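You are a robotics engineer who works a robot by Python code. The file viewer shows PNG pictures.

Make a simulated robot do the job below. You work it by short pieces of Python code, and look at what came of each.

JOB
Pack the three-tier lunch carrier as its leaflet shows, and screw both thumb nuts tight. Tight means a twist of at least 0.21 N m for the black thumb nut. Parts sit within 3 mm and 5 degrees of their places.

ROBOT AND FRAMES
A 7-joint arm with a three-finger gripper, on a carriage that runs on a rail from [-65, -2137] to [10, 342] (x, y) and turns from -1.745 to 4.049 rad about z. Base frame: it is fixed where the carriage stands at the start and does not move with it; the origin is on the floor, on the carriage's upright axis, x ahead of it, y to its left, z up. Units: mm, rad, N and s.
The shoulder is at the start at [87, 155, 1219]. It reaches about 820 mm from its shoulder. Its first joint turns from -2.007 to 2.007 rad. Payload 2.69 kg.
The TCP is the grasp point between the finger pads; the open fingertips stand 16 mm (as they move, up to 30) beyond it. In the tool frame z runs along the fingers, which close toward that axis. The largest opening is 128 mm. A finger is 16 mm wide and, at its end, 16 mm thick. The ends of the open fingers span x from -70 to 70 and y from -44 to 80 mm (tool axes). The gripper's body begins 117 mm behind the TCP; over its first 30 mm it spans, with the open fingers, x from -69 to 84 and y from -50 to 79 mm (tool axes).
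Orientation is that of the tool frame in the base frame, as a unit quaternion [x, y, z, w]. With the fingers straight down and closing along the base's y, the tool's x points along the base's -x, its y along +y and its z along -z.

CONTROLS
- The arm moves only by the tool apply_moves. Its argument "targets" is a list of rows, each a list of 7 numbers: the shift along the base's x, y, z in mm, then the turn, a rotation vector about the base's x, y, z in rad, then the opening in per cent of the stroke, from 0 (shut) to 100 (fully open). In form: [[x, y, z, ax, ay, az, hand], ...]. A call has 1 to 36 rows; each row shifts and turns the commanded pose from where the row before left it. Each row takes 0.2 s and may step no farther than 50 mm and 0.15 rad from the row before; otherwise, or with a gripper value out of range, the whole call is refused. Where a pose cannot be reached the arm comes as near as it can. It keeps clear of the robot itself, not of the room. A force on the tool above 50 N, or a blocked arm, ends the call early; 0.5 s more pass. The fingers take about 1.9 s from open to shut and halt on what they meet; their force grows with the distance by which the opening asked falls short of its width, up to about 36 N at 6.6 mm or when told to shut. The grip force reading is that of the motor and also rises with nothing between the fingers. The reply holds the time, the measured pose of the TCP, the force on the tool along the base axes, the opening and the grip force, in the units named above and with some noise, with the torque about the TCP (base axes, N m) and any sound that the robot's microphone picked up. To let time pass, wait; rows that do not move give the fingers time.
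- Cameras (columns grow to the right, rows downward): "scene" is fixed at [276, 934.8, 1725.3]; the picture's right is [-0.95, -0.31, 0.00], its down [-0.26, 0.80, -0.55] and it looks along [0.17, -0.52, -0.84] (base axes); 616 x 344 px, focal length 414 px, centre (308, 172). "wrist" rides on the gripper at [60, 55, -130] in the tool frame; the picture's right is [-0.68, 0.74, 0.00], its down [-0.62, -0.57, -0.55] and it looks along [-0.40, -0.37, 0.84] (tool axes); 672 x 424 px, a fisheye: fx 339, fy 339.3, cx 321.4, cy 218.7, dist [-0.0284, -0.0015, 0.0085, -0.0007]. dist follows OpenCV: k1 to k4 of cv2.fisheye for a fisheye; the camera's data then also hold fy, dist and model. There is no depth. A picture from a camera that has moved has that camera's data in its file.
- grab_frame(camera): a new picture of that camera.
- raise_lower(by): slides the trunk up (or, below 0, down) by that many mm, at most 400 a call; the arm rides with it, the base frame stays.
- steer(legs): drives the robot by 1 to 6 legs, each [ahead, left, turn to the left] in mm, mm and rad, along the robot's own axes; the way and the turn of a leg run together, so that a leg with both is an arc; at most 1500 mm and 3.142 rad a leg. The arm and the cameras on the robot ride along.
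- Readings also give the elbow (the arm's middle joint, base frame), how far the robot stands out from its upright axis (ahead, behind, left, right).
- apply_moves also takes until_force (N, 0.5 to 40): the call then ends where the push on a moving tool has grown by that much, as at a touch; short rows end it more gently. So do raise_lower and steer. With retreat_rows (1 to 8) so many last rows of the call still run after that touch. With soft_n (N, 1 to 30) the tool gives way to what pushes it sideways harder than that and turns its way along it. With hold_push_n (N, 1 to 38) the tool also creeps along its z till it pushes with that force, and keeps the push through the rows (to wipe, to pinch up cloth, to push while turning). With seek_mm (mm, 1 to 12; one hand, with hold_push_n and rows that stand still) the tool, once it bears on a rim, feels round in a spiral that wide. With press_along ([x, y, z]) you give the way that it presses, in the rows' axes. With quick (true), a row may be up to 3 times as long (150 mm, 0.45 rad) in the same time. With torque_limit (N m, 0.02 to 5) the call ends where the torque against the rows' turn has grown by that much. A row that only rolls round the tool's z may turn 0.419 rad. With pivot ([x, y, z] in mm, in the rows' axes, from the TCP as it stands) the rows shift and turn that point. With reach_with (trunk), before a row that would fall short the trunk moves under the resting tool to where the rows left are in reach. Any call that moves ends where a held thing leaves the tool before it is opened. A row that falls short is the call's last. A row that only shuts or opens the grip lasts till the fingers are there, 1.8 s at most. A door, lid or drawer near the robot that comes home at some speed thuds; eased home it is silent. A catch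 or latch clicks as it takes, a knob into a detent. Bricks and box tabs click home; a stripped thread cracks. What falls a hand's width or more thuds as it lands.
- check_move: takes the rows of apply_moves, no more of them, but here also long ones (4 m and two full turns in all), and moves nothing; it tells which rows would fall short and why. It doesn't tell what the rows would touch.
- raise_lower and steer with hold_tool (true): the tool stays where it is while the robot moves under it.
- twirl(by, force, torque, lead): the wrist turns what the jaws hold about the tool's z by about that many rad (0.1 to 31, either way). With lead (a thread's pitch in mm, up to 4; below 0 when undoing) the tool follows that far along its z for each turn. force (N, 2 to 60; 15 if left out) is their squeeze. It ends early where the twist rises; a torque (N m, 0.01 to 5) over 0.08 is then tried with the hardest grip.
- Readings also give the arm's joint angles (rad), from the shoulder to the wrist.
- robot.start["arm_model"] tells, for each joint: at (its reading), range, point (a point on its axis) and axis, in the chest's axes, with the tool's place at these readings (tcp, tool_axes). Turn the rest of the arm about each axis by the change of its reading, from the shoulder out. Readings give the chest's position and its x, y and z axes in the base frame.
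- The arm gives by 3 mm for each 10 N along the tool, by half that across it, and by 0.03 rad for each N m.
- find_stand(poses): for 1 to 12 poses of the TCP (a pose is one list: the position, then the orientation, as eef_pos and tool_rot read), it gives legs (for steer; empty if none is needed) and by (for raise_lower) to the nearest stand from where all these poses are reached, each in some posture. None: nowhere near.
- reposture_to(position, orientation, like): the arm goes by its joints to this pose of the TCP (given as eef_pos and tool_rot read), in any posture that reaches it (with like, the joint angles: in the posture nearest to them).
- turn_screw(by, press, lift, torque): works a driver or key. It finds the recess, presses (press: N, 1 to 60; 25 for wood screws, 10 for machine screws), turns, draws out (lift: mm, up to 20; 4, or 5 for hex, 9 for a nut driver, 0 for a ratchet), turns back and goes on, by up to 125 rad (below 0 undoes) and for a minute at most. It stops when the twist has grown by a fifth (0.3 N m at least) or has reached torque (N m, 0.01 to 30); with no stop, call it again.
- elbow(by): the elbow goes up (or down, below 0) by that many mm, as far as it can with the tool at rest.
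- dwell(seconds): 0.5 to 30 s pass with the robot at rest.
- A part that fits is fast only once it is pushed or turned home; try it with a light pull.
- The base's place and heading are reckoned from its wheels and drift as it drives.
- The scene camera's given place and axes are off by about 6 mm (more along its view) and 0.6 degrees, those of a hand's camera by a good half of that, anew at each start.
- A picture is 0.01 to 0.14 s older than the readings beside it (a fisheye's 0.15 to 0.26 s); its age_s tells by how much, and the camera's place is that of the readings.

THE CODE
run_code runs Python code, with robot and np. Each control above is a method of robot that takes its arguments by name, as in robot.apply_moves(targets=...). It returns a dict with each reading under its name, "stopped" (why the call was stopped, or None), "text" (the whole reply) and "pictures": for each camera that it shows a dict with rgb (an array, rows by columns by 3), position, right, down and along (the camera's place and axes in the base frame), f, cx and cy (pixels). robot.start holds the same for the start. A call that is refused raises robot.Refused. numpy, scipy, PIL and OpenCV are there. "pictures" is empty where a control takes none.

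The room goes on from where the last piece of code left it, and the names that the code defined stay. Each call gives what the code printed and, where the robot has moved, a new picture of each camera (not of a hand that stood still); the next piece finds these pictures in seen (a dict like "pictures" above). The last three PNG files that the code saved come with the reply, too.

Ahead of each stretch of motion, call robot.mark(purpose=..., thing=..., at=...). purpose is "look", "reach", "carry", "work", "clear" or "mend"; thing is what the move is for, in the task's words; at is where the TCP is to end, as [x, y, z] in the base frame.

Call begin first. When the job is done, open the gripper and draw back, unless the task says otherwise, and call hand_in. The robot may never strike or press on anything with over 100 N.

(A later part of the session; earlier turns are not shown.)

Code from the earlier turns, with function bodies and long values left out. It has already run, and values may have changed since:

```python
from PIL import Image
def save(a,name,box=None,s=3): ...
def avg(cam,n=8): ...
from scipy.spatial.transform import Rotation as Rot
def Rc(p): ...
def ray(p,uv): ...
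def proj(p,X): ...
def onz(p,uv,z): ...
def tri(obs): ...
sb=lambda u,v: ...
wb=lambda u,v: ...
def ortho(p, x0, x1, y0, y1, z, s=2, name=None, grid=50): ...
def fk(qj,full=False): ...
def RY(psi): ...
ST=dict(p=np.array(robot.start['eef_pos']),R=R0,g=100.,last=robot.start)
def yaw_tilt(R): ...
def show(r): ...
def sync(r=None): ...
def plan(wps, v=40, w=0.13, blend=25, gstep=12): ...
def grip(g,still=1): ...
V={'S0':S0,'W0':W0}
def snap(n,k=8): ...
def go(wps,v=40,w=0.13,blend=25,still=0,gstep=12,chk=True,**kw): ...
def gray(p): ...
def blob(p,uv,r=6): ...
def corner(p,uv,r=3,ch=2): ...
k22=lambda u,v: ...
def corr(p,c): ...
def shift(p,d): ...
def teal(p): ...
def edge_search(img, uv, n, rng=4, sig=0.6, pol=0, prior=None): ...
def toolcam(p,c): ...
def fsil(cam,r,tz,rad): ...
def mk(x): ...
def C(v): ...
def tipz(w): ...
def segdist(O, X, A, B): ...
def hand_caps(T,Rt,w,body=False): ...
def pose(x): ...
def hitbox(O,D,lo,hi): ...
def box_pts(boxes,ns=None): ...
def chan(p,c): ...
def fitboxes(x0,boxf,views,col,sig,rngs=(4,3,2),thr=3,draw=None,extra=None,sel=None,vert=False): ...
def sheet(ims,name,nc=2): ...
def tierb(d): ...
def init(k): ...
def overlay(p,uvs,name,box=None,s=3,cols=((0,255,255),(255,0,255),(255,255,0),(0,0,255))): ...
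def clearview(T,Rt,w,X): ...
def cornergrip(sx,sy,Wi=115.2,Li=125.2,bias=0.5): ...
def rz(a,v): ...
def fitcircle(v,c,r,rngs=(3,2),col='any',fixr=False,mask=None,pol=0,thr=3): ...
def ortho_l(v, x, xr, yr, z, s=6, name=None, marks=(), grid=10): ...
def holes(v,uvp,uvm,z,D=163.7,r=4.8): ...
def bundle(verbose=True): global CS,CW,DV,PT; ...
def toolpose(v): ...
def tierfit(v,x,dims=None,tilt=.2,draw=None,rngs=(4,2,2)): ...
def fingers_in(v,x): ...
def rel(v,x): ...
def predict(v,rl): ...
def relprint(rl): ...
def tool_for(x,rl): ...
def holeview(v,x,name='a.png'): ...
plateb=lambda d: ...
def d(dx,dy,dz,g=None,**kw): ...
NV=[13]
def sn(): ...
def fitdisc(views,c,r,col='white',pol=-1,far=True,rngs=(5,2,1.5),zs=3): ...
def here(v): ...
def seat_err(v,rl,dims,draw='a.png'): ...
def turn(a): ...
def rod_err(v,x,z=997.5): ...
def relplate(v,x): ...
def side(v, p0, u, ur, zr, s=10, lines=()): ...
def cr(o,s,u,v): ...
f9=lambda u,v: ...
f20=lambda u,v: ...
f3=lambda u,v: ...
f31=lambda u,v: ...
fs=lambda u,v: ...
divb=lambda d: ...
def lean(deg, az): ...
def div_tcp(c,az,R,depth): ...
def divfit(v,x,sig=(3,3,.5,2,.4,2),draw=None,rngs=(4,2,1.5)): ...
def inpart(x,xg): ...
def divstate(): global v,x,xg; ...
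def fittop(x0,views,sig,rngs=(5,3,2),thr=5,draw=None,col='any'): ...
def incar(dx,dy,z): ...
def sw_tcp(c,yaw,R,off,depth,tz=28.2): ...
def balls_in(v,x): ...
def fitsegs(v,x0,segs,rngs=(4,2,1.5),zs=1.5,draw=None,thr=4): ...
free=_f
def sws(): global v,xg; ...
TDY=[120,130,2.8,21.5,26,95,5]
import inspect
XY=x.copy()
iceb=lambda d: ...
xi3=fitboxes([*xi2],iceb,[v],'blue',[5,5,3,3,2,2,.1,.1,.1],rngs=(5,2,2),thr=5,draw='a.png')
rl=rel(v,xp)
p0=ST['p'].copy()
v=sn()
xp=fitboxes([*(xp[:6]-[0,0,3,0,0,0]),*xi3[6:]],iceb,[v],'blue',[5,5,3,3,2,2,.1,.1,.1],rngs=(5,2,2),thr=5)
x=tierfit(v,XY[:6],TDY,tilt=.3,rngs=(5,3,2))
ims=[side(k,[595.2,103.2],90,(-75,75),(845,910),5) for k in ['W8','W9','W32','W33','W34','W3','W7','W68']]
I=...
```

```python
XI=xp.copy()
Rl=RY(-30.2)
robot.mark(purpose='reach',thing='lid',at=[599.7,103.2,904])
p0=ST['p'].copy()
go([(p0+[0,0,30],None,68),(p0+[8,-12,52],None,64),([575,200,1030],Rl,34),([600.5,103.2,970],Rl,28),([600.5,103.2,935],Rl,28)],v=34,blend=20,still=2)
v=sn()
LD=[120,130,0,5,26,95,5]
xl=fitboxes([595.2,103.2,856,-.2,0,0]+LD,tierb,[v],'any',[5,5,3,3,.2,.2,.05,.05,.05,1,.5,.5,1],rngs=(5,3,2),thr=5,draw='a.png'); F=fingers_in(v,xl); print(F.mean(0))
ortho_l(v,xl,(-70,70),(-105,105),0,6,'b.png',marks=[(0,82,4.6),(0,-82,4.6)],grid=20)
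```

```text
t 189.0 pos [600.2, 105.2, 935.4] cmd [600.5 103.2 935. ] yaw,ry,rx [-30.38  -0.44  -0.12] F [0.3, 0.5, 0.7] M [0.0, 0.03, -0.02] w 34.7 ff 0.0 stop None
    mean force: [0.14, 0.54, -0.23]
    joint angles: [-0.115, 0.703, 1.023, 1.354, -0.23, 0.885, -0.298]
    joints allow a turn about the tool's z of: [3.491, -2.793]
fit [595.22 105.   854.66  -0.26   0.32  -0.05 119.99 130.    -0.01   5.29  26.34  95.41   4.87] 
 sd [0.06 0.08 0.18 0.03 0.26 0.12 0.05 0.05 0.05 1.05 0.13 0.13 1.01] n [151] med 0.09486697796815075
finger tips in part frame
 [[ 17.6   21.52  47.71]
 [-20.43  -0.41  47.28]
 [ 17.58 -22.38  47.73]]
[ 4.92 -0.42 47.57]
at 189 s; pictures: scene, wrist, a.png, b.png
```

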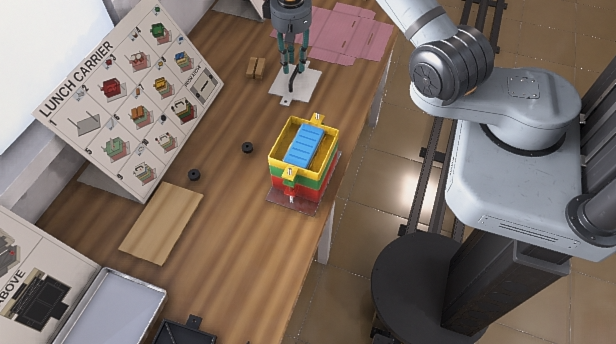

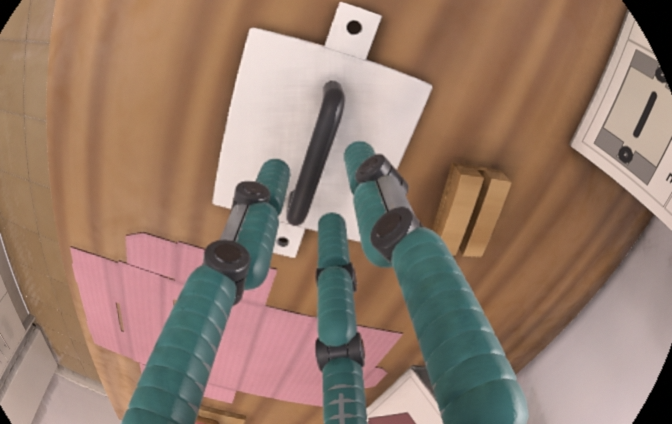

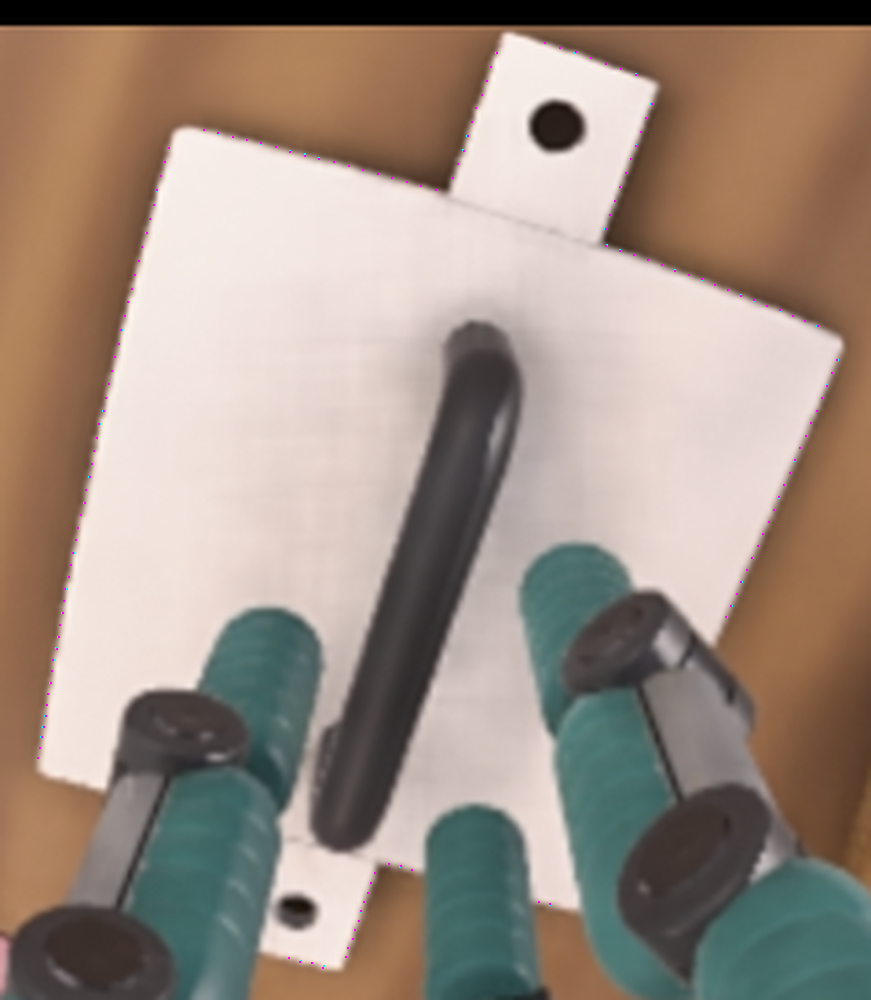

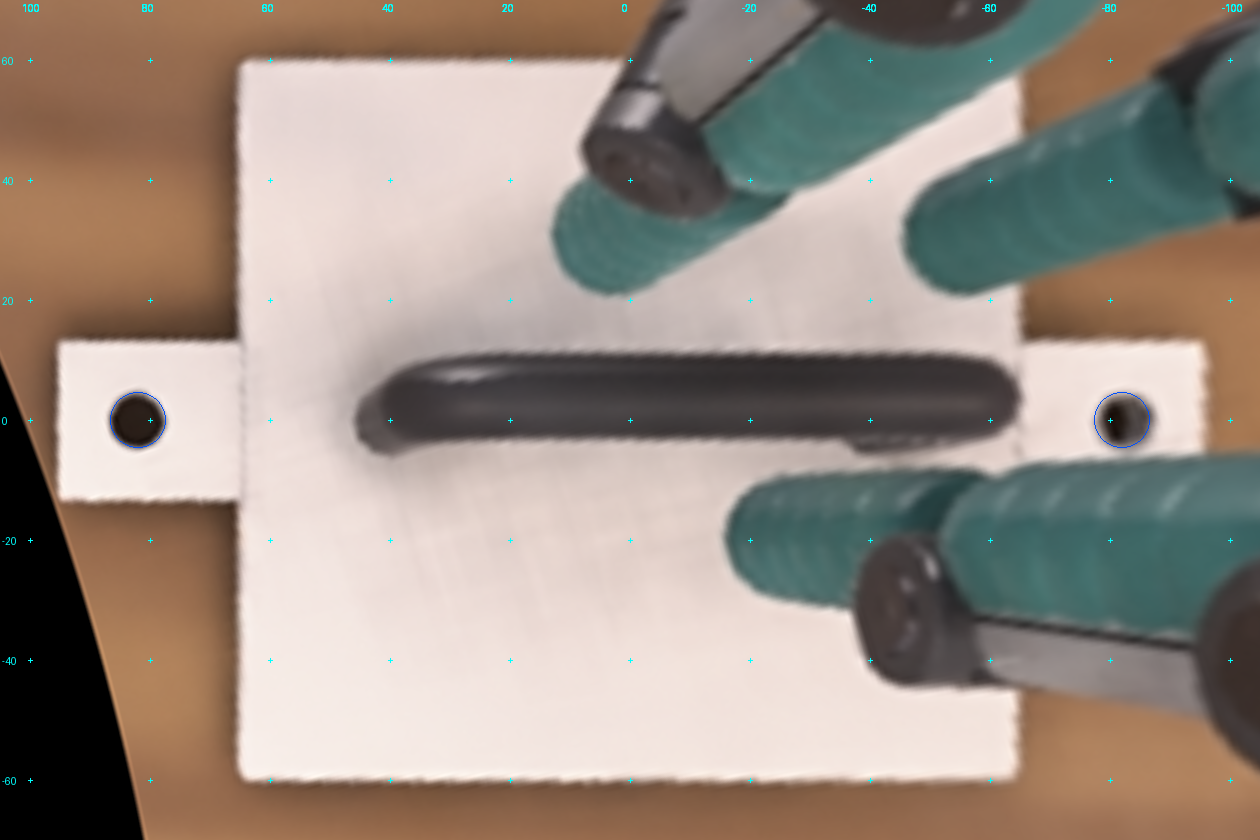

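```python
r=d(0,0,-29,v=12,still=1); assert not r['stopped']
r=grip(12,1)
assert 16<r['opening' if 'opening' in r else list(r.keys())[0]]<24 if 'opening' in r else True
print(r.keys())
```

```text
t 190.3 pos [600.0, 103.9, 905.8] cmd [600.5 103.2 906. ] yaw,ry,rx [-30.38  -0.33  -0.09] F [-0.1, 0.3, -0.2] M [0.01, 0.02, -0.02] w 34.7 ff 0.0 stop None
    joint angles: [-0.112, 0.703, 1.093, 1.339, -0.213, 0.824, -0.283]
    joints allow a turn about the tool's z of: [3.491, -2.967]
t 191.7 pos [599.4, 101.5, 905.7] cmd [600.5 103.2 906. ] yaw,ry,rx [-30.38  -0.33  -0.09] F [-0.6, 0.5, -0.5] M [-0.12, 0.03, 0.0] w 19.9 ff 20.9 stop None
    mean force: [-0.12, 0.0, 0.1]
    joint angles: [-0.11, 0.702, 1.094, 1.333, -0.215, 0.827, -0.283]
    joints allow a turn about the tool's z of: [3.491, -2.967]
dict_keys(['stopped', 'text', 'time_s', 'eef_pos', 'tool_rot', 'contact_force', 'mean force', 'moment', 'gripper_width', 'finger_force', 'joint angles', 'elbow', "joints allow a turn about the tool's z of", 'trunk travel left (down, up)', 'robot x, y, heading', 'stands out', 'chest position', 'chest axes', 'pictures'])
at 192 s; pictures: scene, wrist
```

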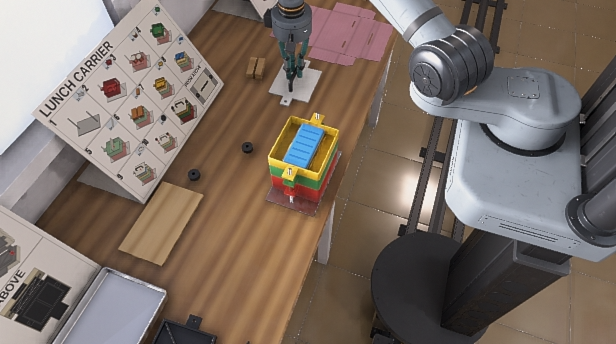

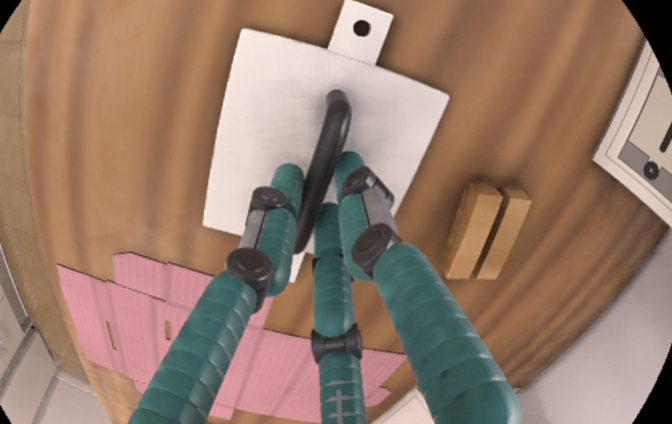

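```python
LD=[120,130,0,5,26.3,95.3,5]
robot.mark(purpose='carry',thing='lid',at=[471.5,400.5,1042])
d(0,0,30,v=14,still=2)
v=sn(); xl=tierfit(v,xl[:6]+[0,-1,30,0,0,0],LD,tilt=4,rngs=(7,4,2,2),draw='a.png'); rl=rel(v,xl); relprint(rl); F=fingers_in(v,xl)
```

```text
t 193.0 pos [601.5, 104.4, 936.4] cmd [600.5 103.2 936. ] yaw,ry,rx [-30.38  -0.33  -0.09] F [-0.2, 0.0, -1.4] M [-0.02, -0.01, 0.02] w 19.9 ff 21.0 stop None
    mean force: [0.09, 0.44, -0.69]
    joint angles: [-0.106, 0.696, 1.016, 1.358, -0.232, 0.89, -0.298]
    joints allow a turn about the tool's z of: [3.491, -2.793]
fit [597.78 103.3  886.61  -0.53   0.18   0.13 120.01 130.    -0.     5.    26.3   95.29   5.  ] 
 sd [0.05 0.05 0.12 0.03 0.16 0.14 0.05 0.05 0.05 0.05 0.04 0.05 0.05] n [152] med 0.08989274175328028
in hand [ 4.21 -1.39 48.72] [29.92  0.43  0.16]
finger tips in part frame
 [[ 13.15  14.72  19.43]
 [-13.75  -0.87  19.27]
 [ 13.19 -16.37  19.52]]
at 193 s; pictures: scene, wrist, a.png
```

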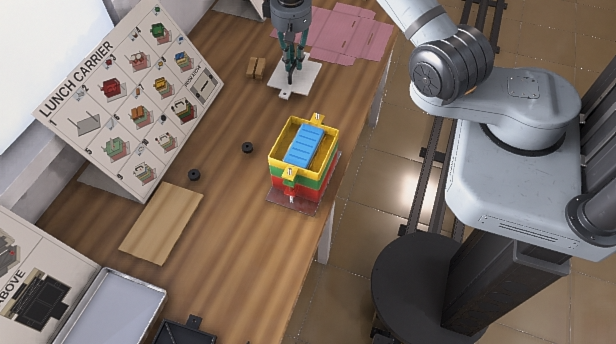

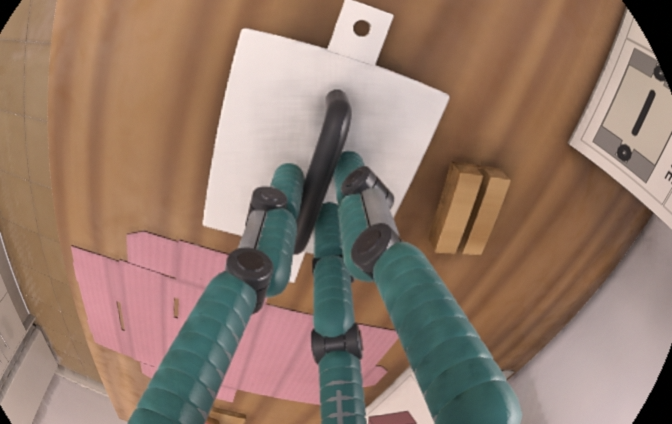

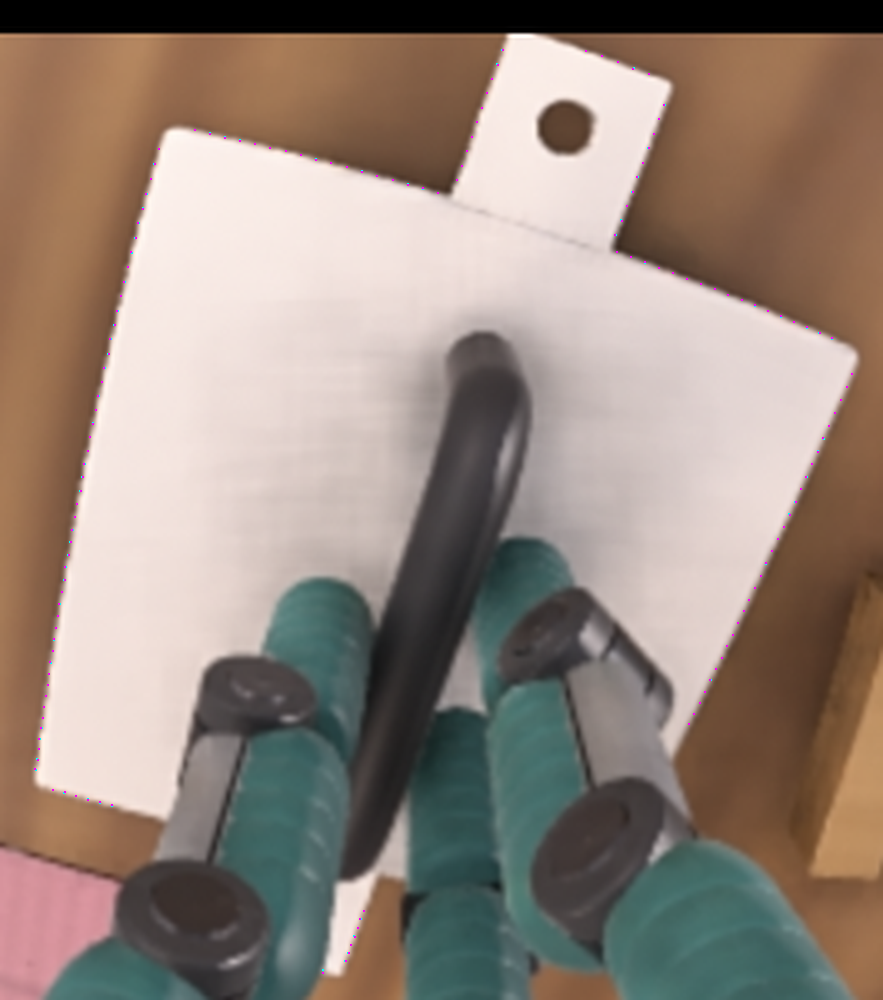

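```python
p1,R1=tool_for([467.0,400.7,1006.5,-3.4,0,0],rl); print(p1,(R1*RY(0).inv()).as_euler('ZYX',degrees=True))
go([([592,125,1030],None,None),([560,210,1078],R1,None),([p1[0]+3,p1[1]-6,1078],R1,None),(p1,R1,None)],v=26,blend=25,still=2)
v=sn(); x,rl,h=seat_err(v,rl,LD); e=rod_err(v,x)
```

```text
[ 470.93  399.71 1055.26] [-33.32  -0.45   0.07]
t 197.3 pos [473.3, 398.4, 1055.7] cmd [ 470.93  399.71 1055.26] yaw,ry,rx [-33.25  -0.44  -0.13] F [0.2, 0.2, -0.9] M [-0.04, -0.01, 0.02] w 19.9 ff 20.6 stop None
    mean force: [0.57, -0.08, -1.37]
    joint angles: [-0.785, 0.951, 0.325, 2.169, -0.195, 0.747, 0.215]
    joints allow a turn about the tool's z of: [2.793, -3.491]
fit [ 468.94  399.7  1005.47   -3.16    0.1     0.3   120.    129.99   -0.01    5.     26.36   95.3     5.  ] 
 sd [0.05 0.05 0.12 0.03 0.18 0.15 0.05 0.05 0.05 0.05 0.1  0.05 0.05] n [152] med 0.0939365863883628
in hand [ 4.16 -1.24 48.3 ] [29.93  0.35  0.29]
hole+ [ 473.47  481.57 1005.9 ] hole- [ 464.42  317.82 1005.04] off [ 2.   -0.58  8.4 ] [ 2.68 -0.62  7.54]
rod-hole [-1.42  0.71] r 2.7108808764133925
at 197 s; pictures: scene, wrist, a.png, b.png
```

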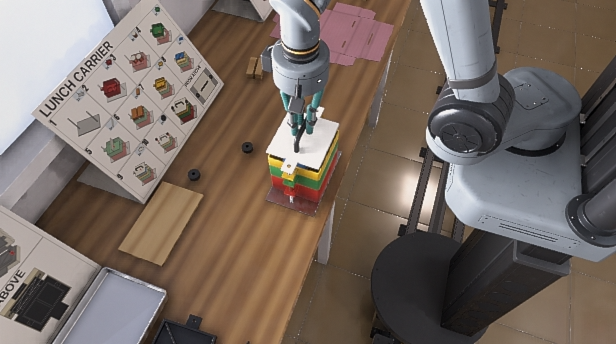

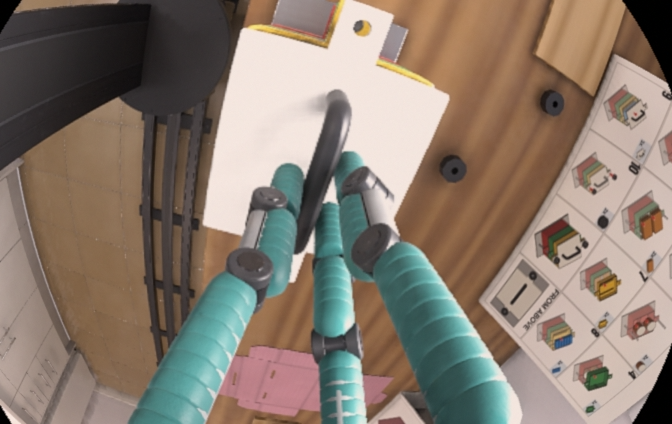

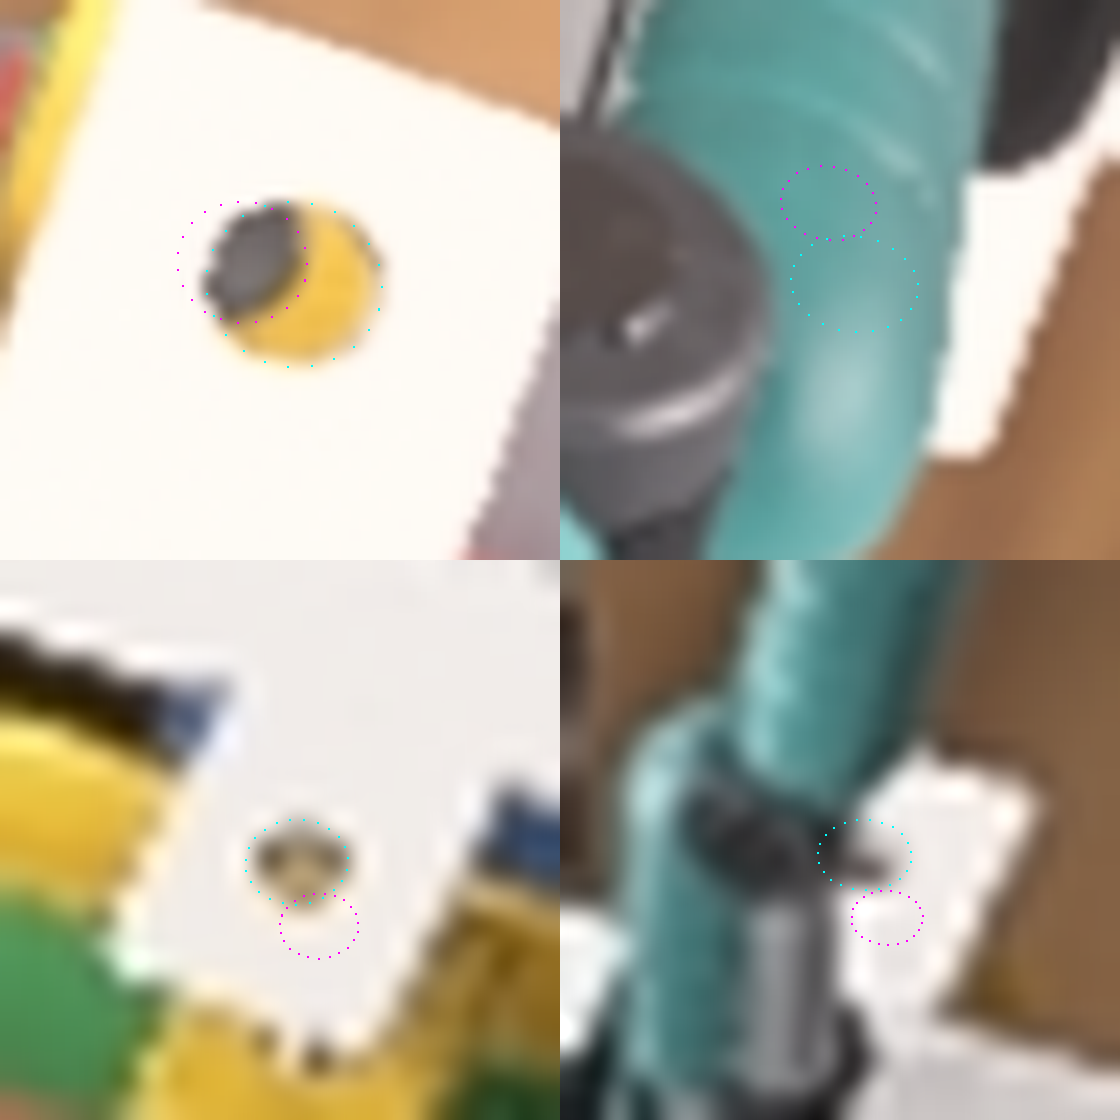

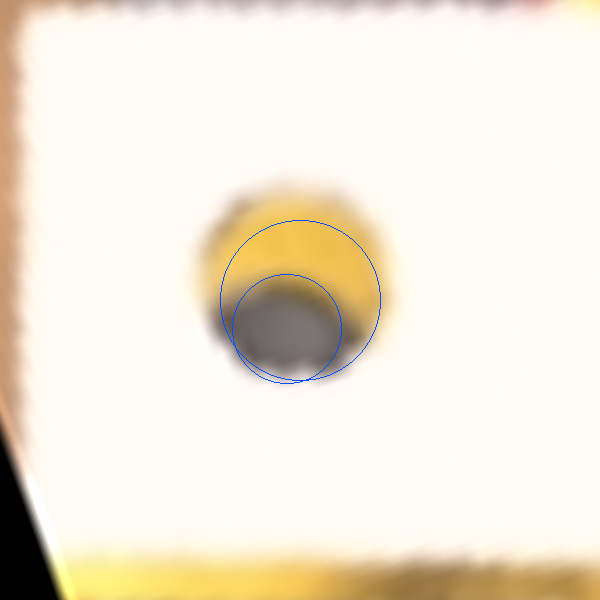

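```python
go([(ST['p']+[-2.9,0.8,-0.5],turn(-0.2) if False else Rot.from_euler('z',-0.2,degrees=True)*ST['R'],None)],v=4,still=2)
v=sn(); x,rl,h=seat_err(v,rl,LD); e=rod_err(v,x)
```

```text
t 198.4 pos [467.9, 401.6, 1055.5] cmd [ 468.03  400.51 1054.76] yaw,ry,rx [-33.46  -0.33  -0.1 ] F [-0.6, 0.3, -1.7] M [-0.01, -0.01, 0.02] w 19.9 ff 20.5 stop None
    mean force: [-0.05, -0.05, -1.05]
    joint angles: [-0.792, 0.958, 0.314, 2.183, -0.192, 0.742, 0.223]
    joints allow a turn about the tool's z of: [2.793, -3.491]
fit [ 465.23  400.82 1006.86   -3.59   -0.09    0.24  120.    129.99   -0.01    5.     26.53   95.3     5.  ] 
 sd [0.05 0.05 0.12 0.03 0.18 0.15 0.05 0.05 0.05 0.05 0.11 0.05 0.05] n [149] med 0.10941035095399253
in hand [ 4.18 -1.29 48.38] [29.95  0.23  0.26]
hole+ [ 470.36  482.65 1007.2 ] hole- [ 460.09  318.98 1006.52] off [-1.11  0.5   9.7 ] [-1.64  0.53  9.02]
rod-hole [ 0.74 -0.49] r 4.0319895592422945
at 198 s; pictures: scene, wrist, a.png, b.png
```

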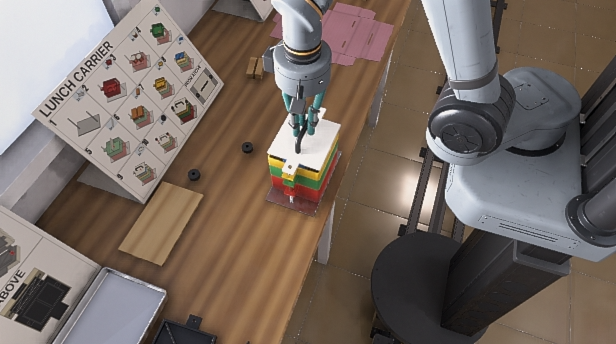

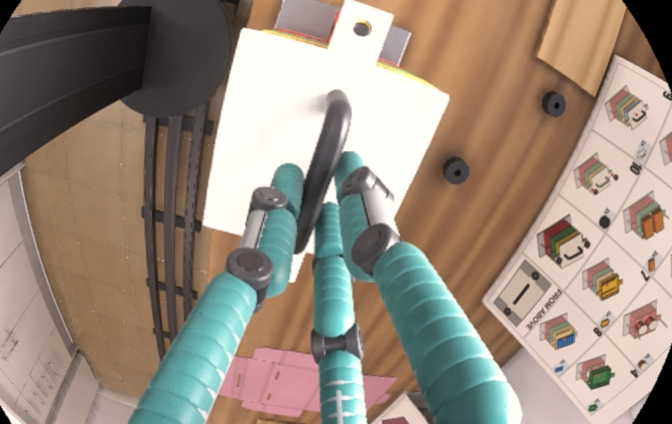

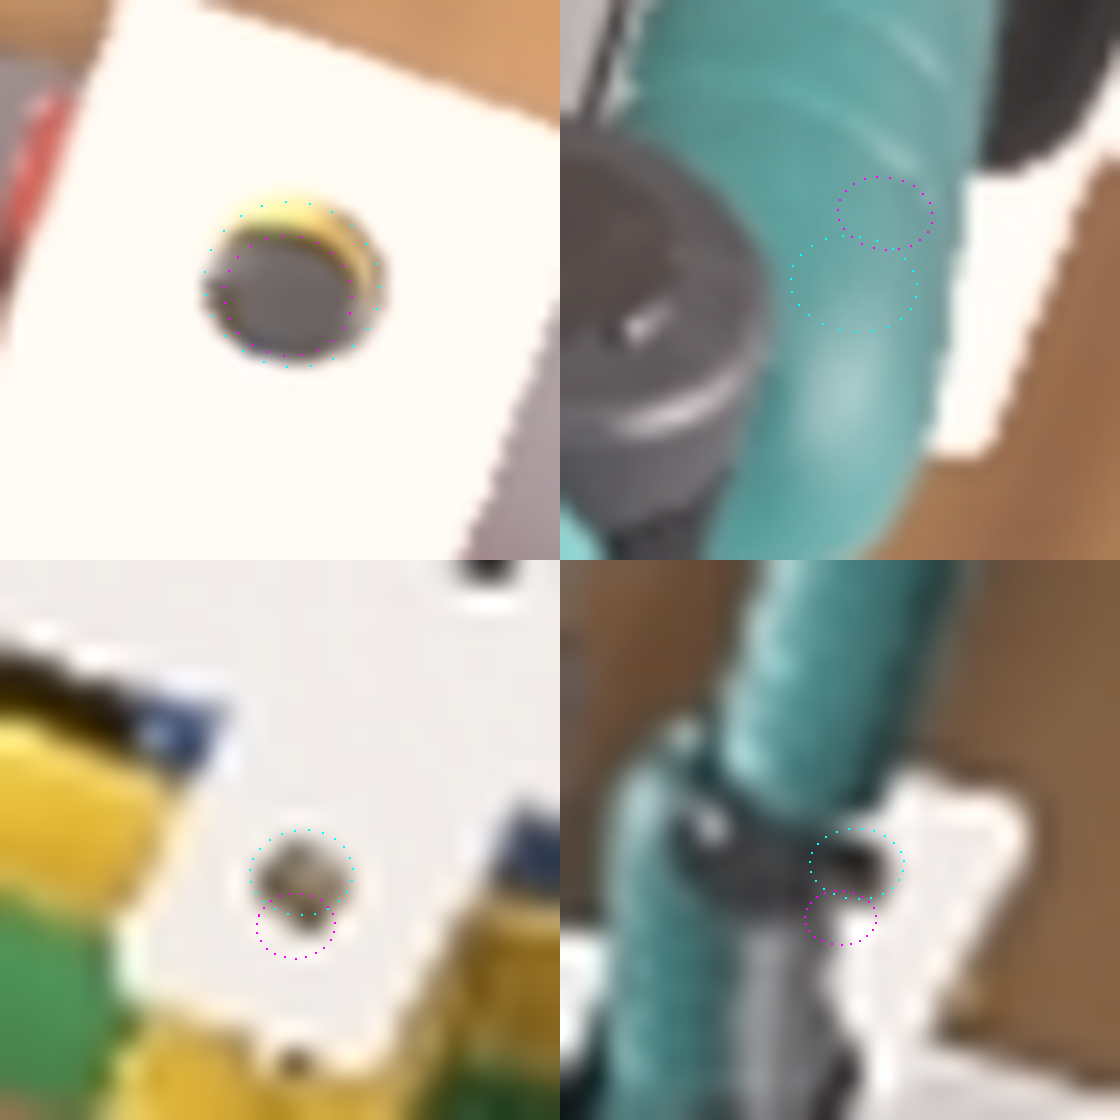

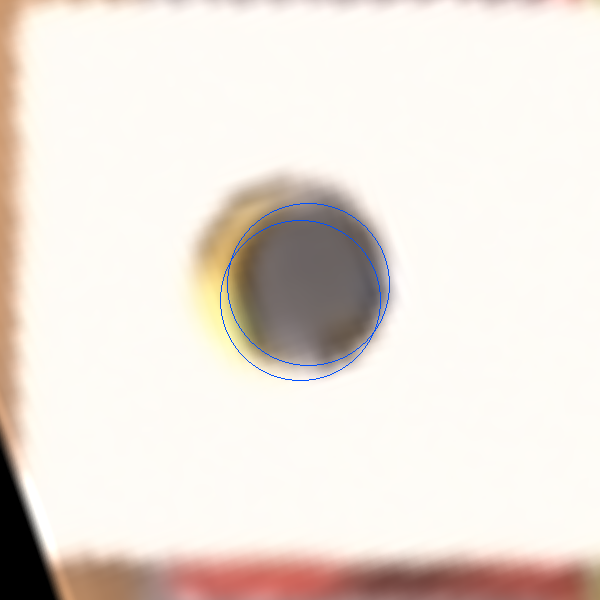

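```python
p0=ST['p'].copy()
r=go([(p0+[0.9,-0.5,-2],None,None),(p0+[0.9,-0.5,-18.5],None,None)],v=2.5,blend=1,until_force=3,still=2)
v=sn(); x=tierfit(v,predict(v,rl),LD,tilt=5,rngs=(7,4,2,2),draw='a.png'); relprint(rel(v,x)); t,R=pose(x); print(t+R.apply([0,82,0]), t+R.apply([0,-82,0]))
save(V['S%d'%NV[0]]['rgb'],'b.png',(250,100,360,220),9)
```

```text
t 199.7 pos [468.9, 400.1, 1053.5] cmd [ 468.9  400.1 1053.5] yaw,ry,rx [-33.61  -0.3   -0.21] F [0.4, 0.2, -0.5] M [0.02, -0.03, 0.0] w 19.9 ff 20.8 stop stopped in row 4: the force on the tool changed by as much as was asked; the commanded pose now lies on the row's line, as far along as the tool got
    joint angles: [-0.791, 0.958, 0.321, 2.185, -0.188, 0.731, 0.225]
    joints allow a turn about the tool's z of: [2.793, -3.491]
    stopped in row 4: the force on the tool changed by as much as was asked; the commanded pose now lies on the row's line, as far along as the tool got
fit [ 464.59  401.32 1004.48   -3.68    0.01    0.03  120.01  130.     -0.01    5.     26.43   95.28    5.  ] 
 sd [0.05 0.05 0.13 0.03 0.18 0.15 0.05 0.05 0.05 0.05 0.11 0.05 0.05] n [152] med 0.11512565547615367
in hand [ 4.13 -1.36 48.38] [29.87  0.29 -0.08]
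[ 469.85  483.15 1004.52] [ 459.33  319.49 1004.44]
at 200 s; pictures: scene, wrist, a.png, b.png
```

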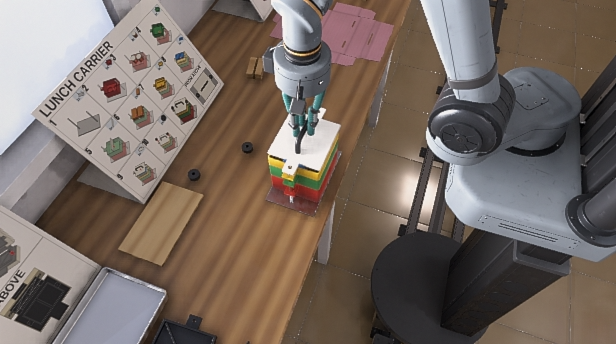

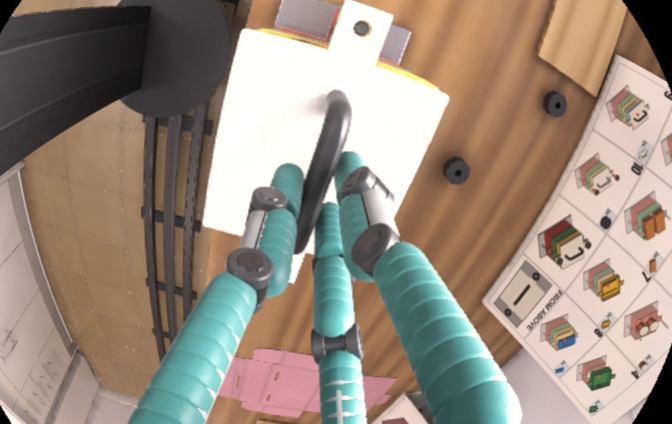

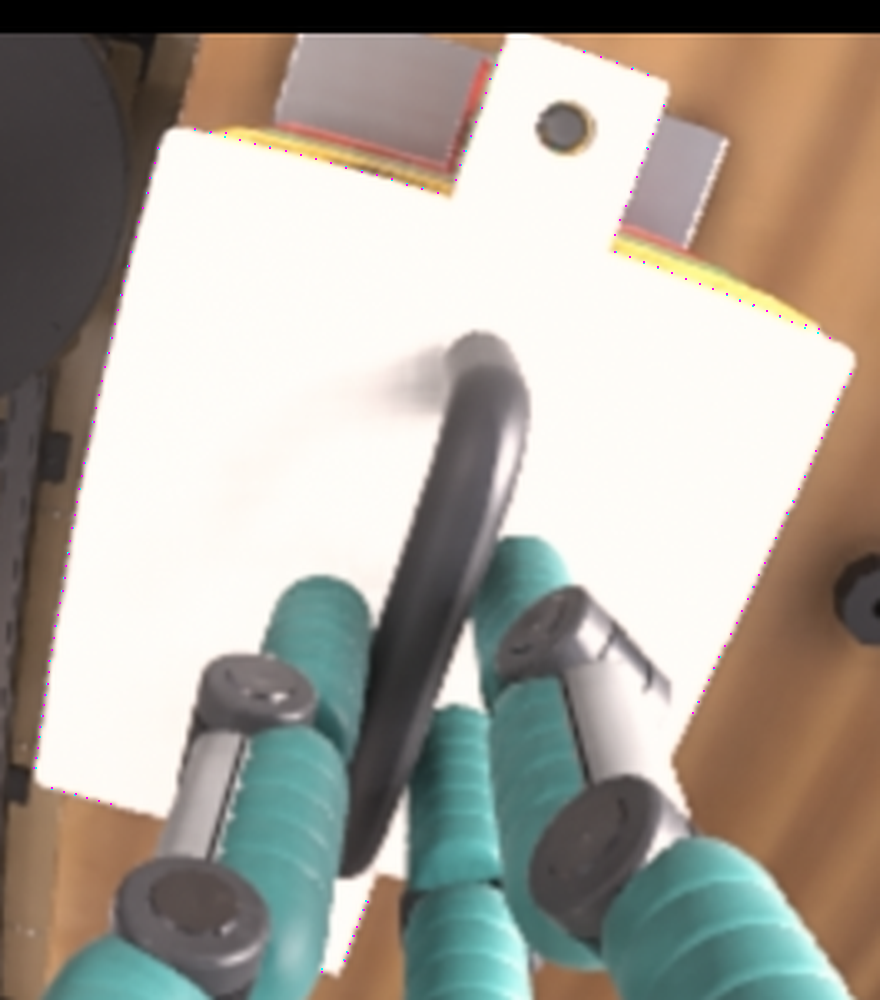

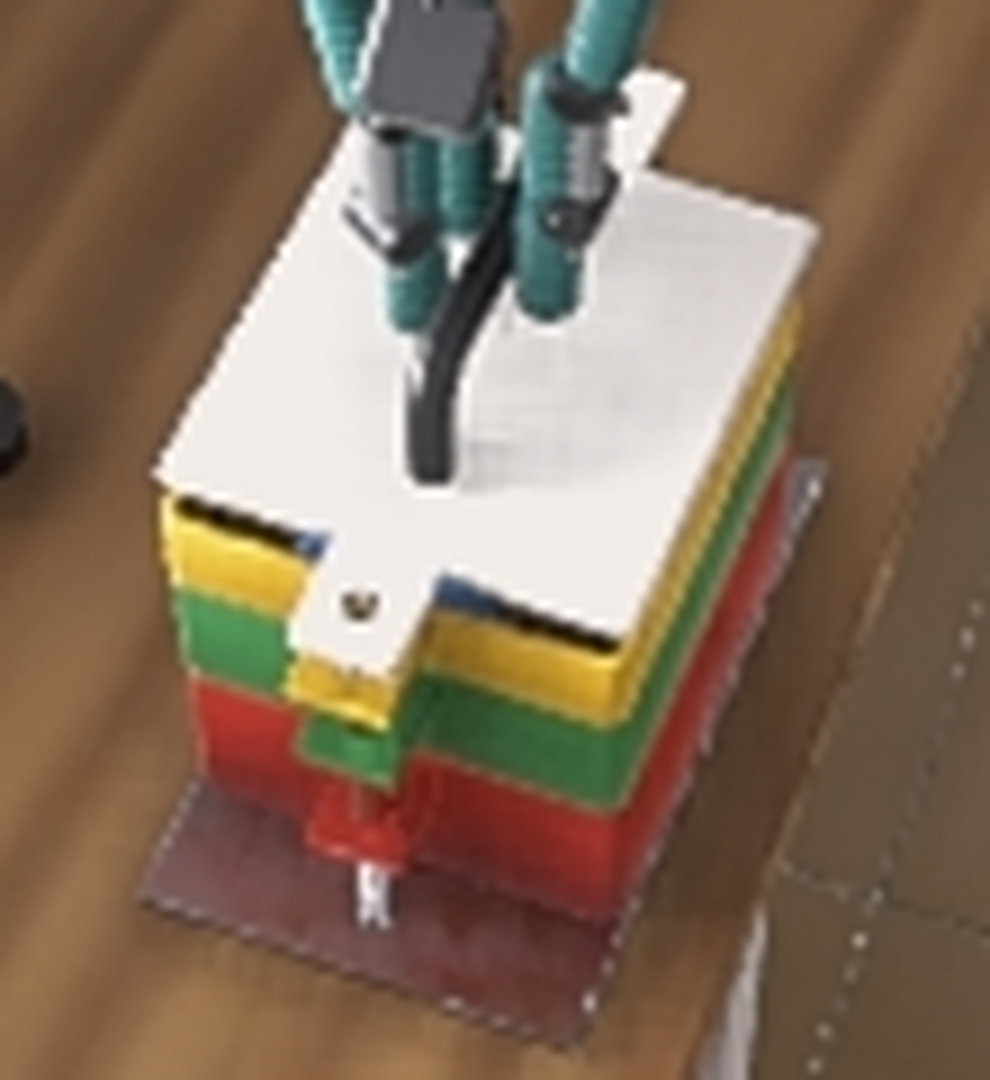

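```python
e=rod_err(v,x,999)
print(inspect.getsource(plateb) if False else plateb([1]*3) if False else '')
# landmarks: the two nuts' holes and plate edges, to compare views
for k in ['W70','W71','W72','W67','W75','W76',v]:
    out=[]
    for c in [(631.5,371.7,868),(722.4,490.2,868)]:
        if free(k,np.array([c]))[0]:
            cc,rr=fitcircle(k,np.array(c),3.8,(4,2,1.5),col='dark',pol=-1); out.append(cc[:2])
        else: out.append(None)
    print(k,out)
sheet([ortho_l(k,[467,400.7,859,-3.4,0,0],(-80,80),(50,125),0,6,grid=10).rotate(-90,expand=True) for k in ['W72',v]],'a.png',1)
```

```text
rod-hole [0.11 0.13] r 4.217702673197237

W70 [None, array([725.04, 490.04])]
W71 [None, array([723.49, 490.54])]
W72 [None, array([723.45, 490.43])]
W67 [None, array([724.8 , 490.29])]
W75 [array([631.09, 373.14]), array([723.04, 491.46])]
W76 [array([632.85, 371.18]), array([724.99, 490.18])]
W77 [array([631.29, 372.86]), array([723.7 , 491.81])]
at 200 s; pictures: b.png, a.png
```

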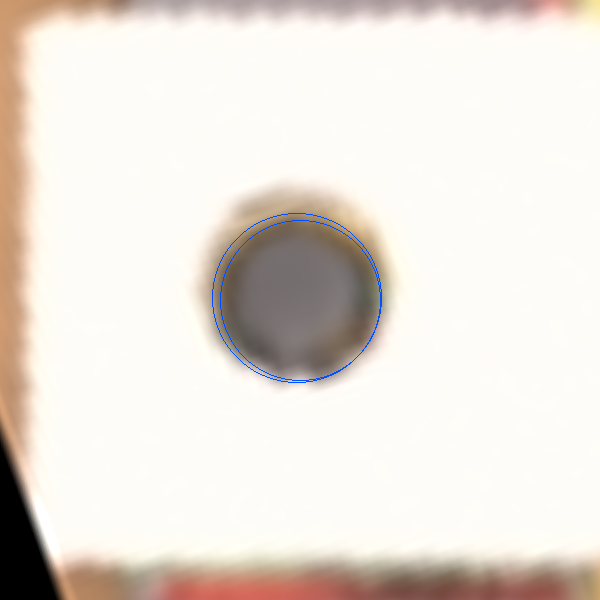

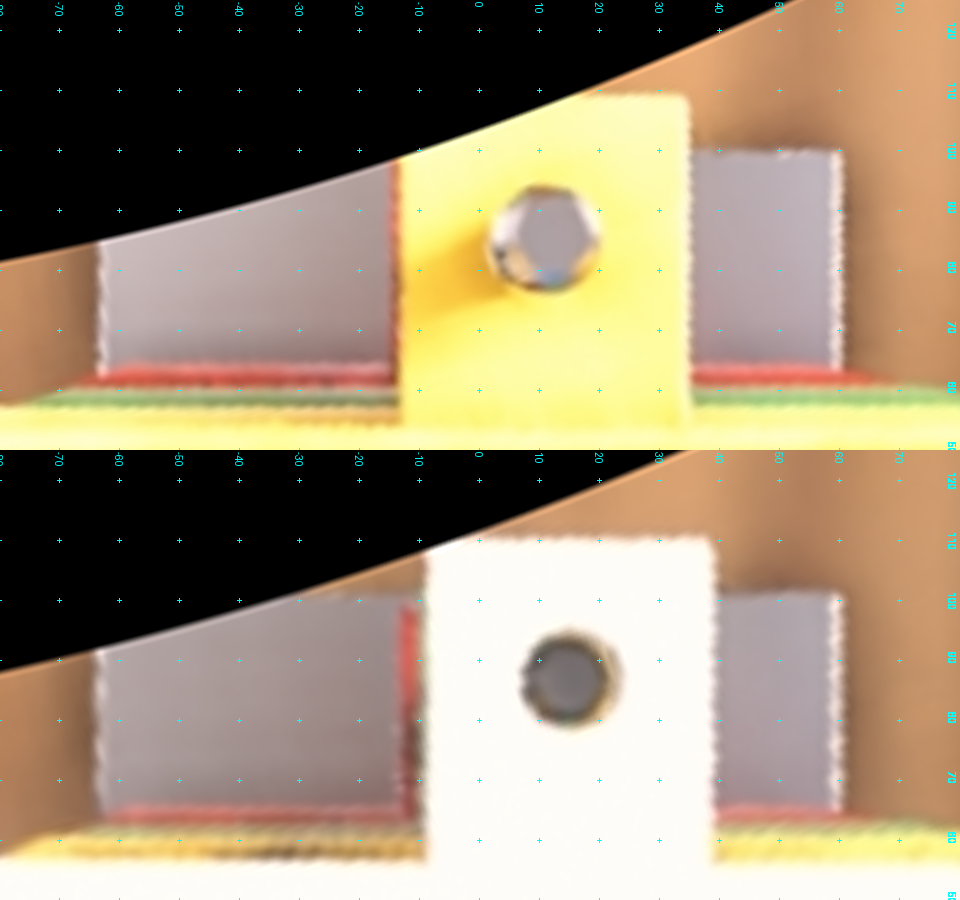

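```python
p0=ST['p'].copy(); R2=Rot.from_euler('z',0.38,degrees=True)*ST['R']
r=go([(p0+[0.6,0,0.2],R2,None),(p0+[0.6,0,-16],None,None)],v=2,w=0.004,blend=0.5,until_force=4,still=2)
v=sn(); x=tierfit(v,predict(v,rl),LD,tilt=5,rngs=(7,4,2,2),draw='a.png'); relprint(rel(v,x)); t,R=pose(x); print(t+R.apply([0,82,0]), t+R.apply([0,-82,0]))
e=rod_err(v,x,999)
save(V['S%d'%NV[0]]['rgb'],'c.png',(250,100,360,220),9)
```

```text
t 202.5 pos [468.9, 400.7, 1040.4] cmd [ 468.9  400.7 1040.4] yaw,ry,rx [-33.1   -0.36   0.01] F [0.8, 0.0, 0.1] M [-0.02, -0.01, -0.03] w 19.9 ff 20.0 stop stopped in row 12: the force on the tool changed by as much as was asked; the commanded pose now lies on the row's line, as far along as the tool got
    joint angles: [-0.794, 0.965, 0.36, 2.201, -0.169, 0.668, 0.23]
    joints allow a turn about the tool's z of: [2.793, -3.665]
    stopped in row 12: the force on the tool changed by as much as was asked; the commanded pose now lies on the row's line, as far along as the tool got
fit [465.6  401.34 990.94  -3.25   0.26   0.31 120.01 130.    -0.01   5.    26.46  95.29   5.  ] 
 sd [0.06 0.06 0.13 0.04 0.19 0.15 0.05 0.05 0.05 0.05 0.11 0.05 0.05] n [145] med 0.1395083017762427
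in hand [ 4.24 -1.3  48.36] [29.89  0.67  0.2 ]
[470.26 483.2  991.39] [460.94 319.47 990.5 ]
rod-hole [ 0.99 -0.42] r 2.910124595325401
at 203 s; pictures: scene, wrist, a.png, b.png, c.png
```

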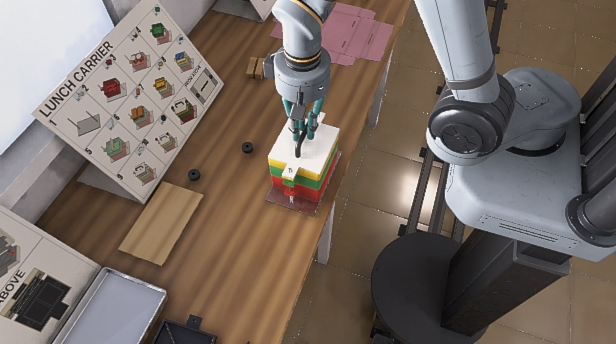

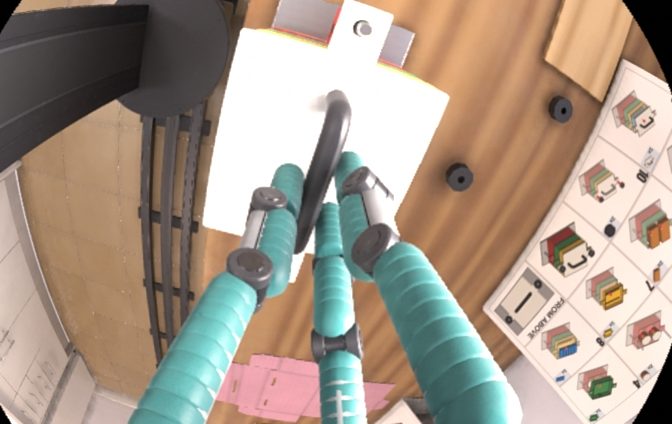

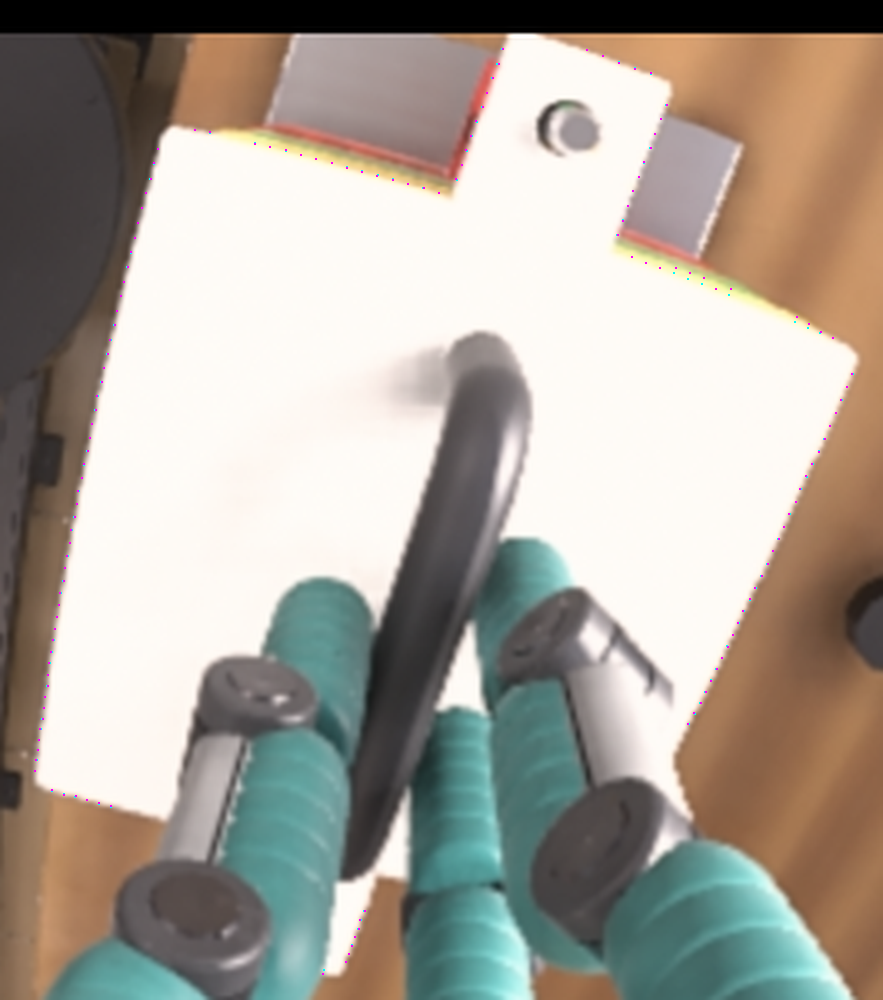

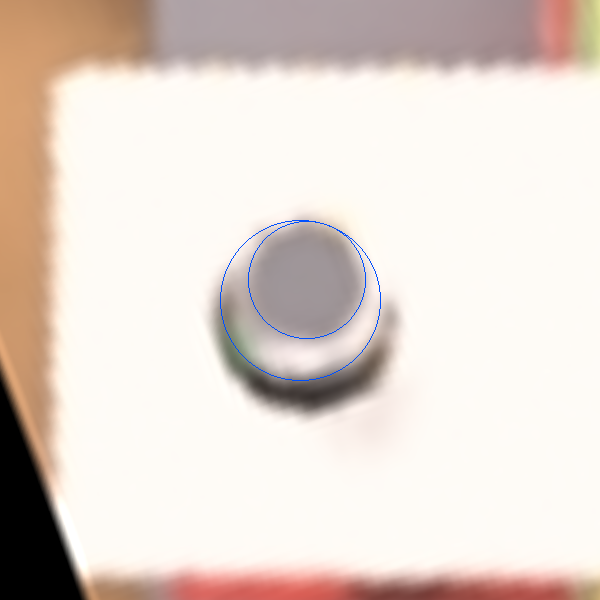

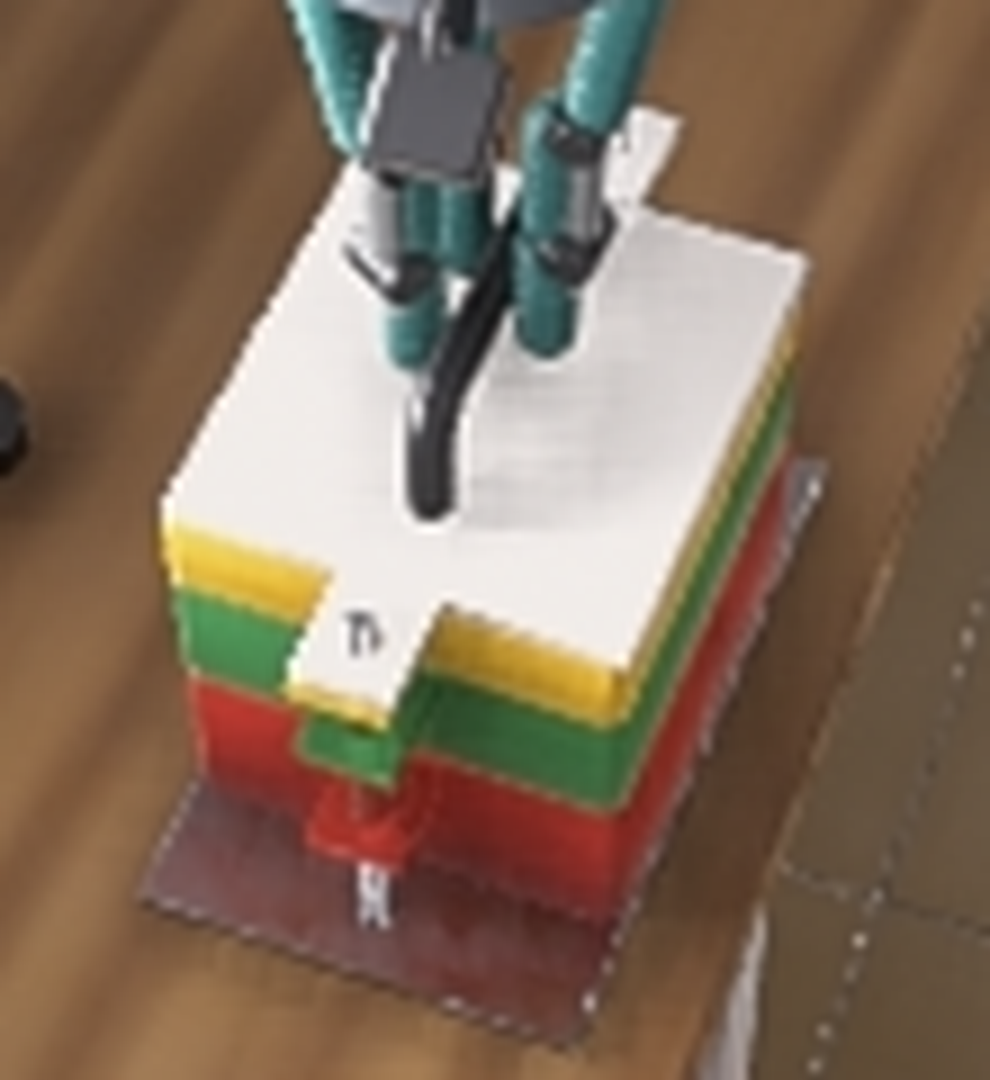

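```python
robot.mark(purpose='clear',thing='lid',at=[469,401,1070])
grip(33,2)
v=sn(); XL=tierfit(v,x[:6],LD,tilt=3,rngs=(4,2,2),draw='a.png'); t,R=pose(XL); print(t+R.apply([0,82,0]), t+R.apply([0,-82,0]))
sheet([ortho_l(k,[*c,868,0,0,0],(-22,22),(-22,22),0,11,marks=[(0,0,14.5)],grid=10) for k,c in [('W68',(632,372)),('W69',(632,372)),('W17',(632,372)),('W17',(723,490)),('W54',(723,490)),('W20',(632,372))]],'b.png',3)
sheet([side(v,t+R.apply([0,-82,0]),0,(-20,20),(980,1010),18),side('S%d'%NV[0],t+R.apply([0,82,0]),20,(-20,20),(980,1010),18)],'c.png',2)
```

```text
t 203.7 pos [469.2, 400.7, 1040.4] cmd [ 468.9  400.7 1040.4] yaw,ry,rx [-33.14  -0.52  -0.27] F [-0.3, -0.2, -1.0] M [-0.01, -0.01, 0.0] w 42.0 ff 0.1 stop None
    mean force: [-0.04, 0.04, 0.02]
    joint angles: [-0.798, 0.965, 0.36, 2.201, -0.175, 0.665, 0.239]
    joints allow a turn about the tool's z of: [2.793, -3.665]
fit [465.89 401.99 992.91  -3.22   0.28   0.04 118.85 130.    -0.     5.    26.29  95.31   5.  ] 
 sd [0.07 0.08 0.31 0.03 0.21 0.17 0.26 0.05 0.05 0.05 0.05 0.05 0.05] n [138] med 0.13623303891077165
[470.49 483.86 992.97] [461.29 320.11 992.84]
at 204 s; pictures: scene, wrist, a.png, b.png, c.png
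```

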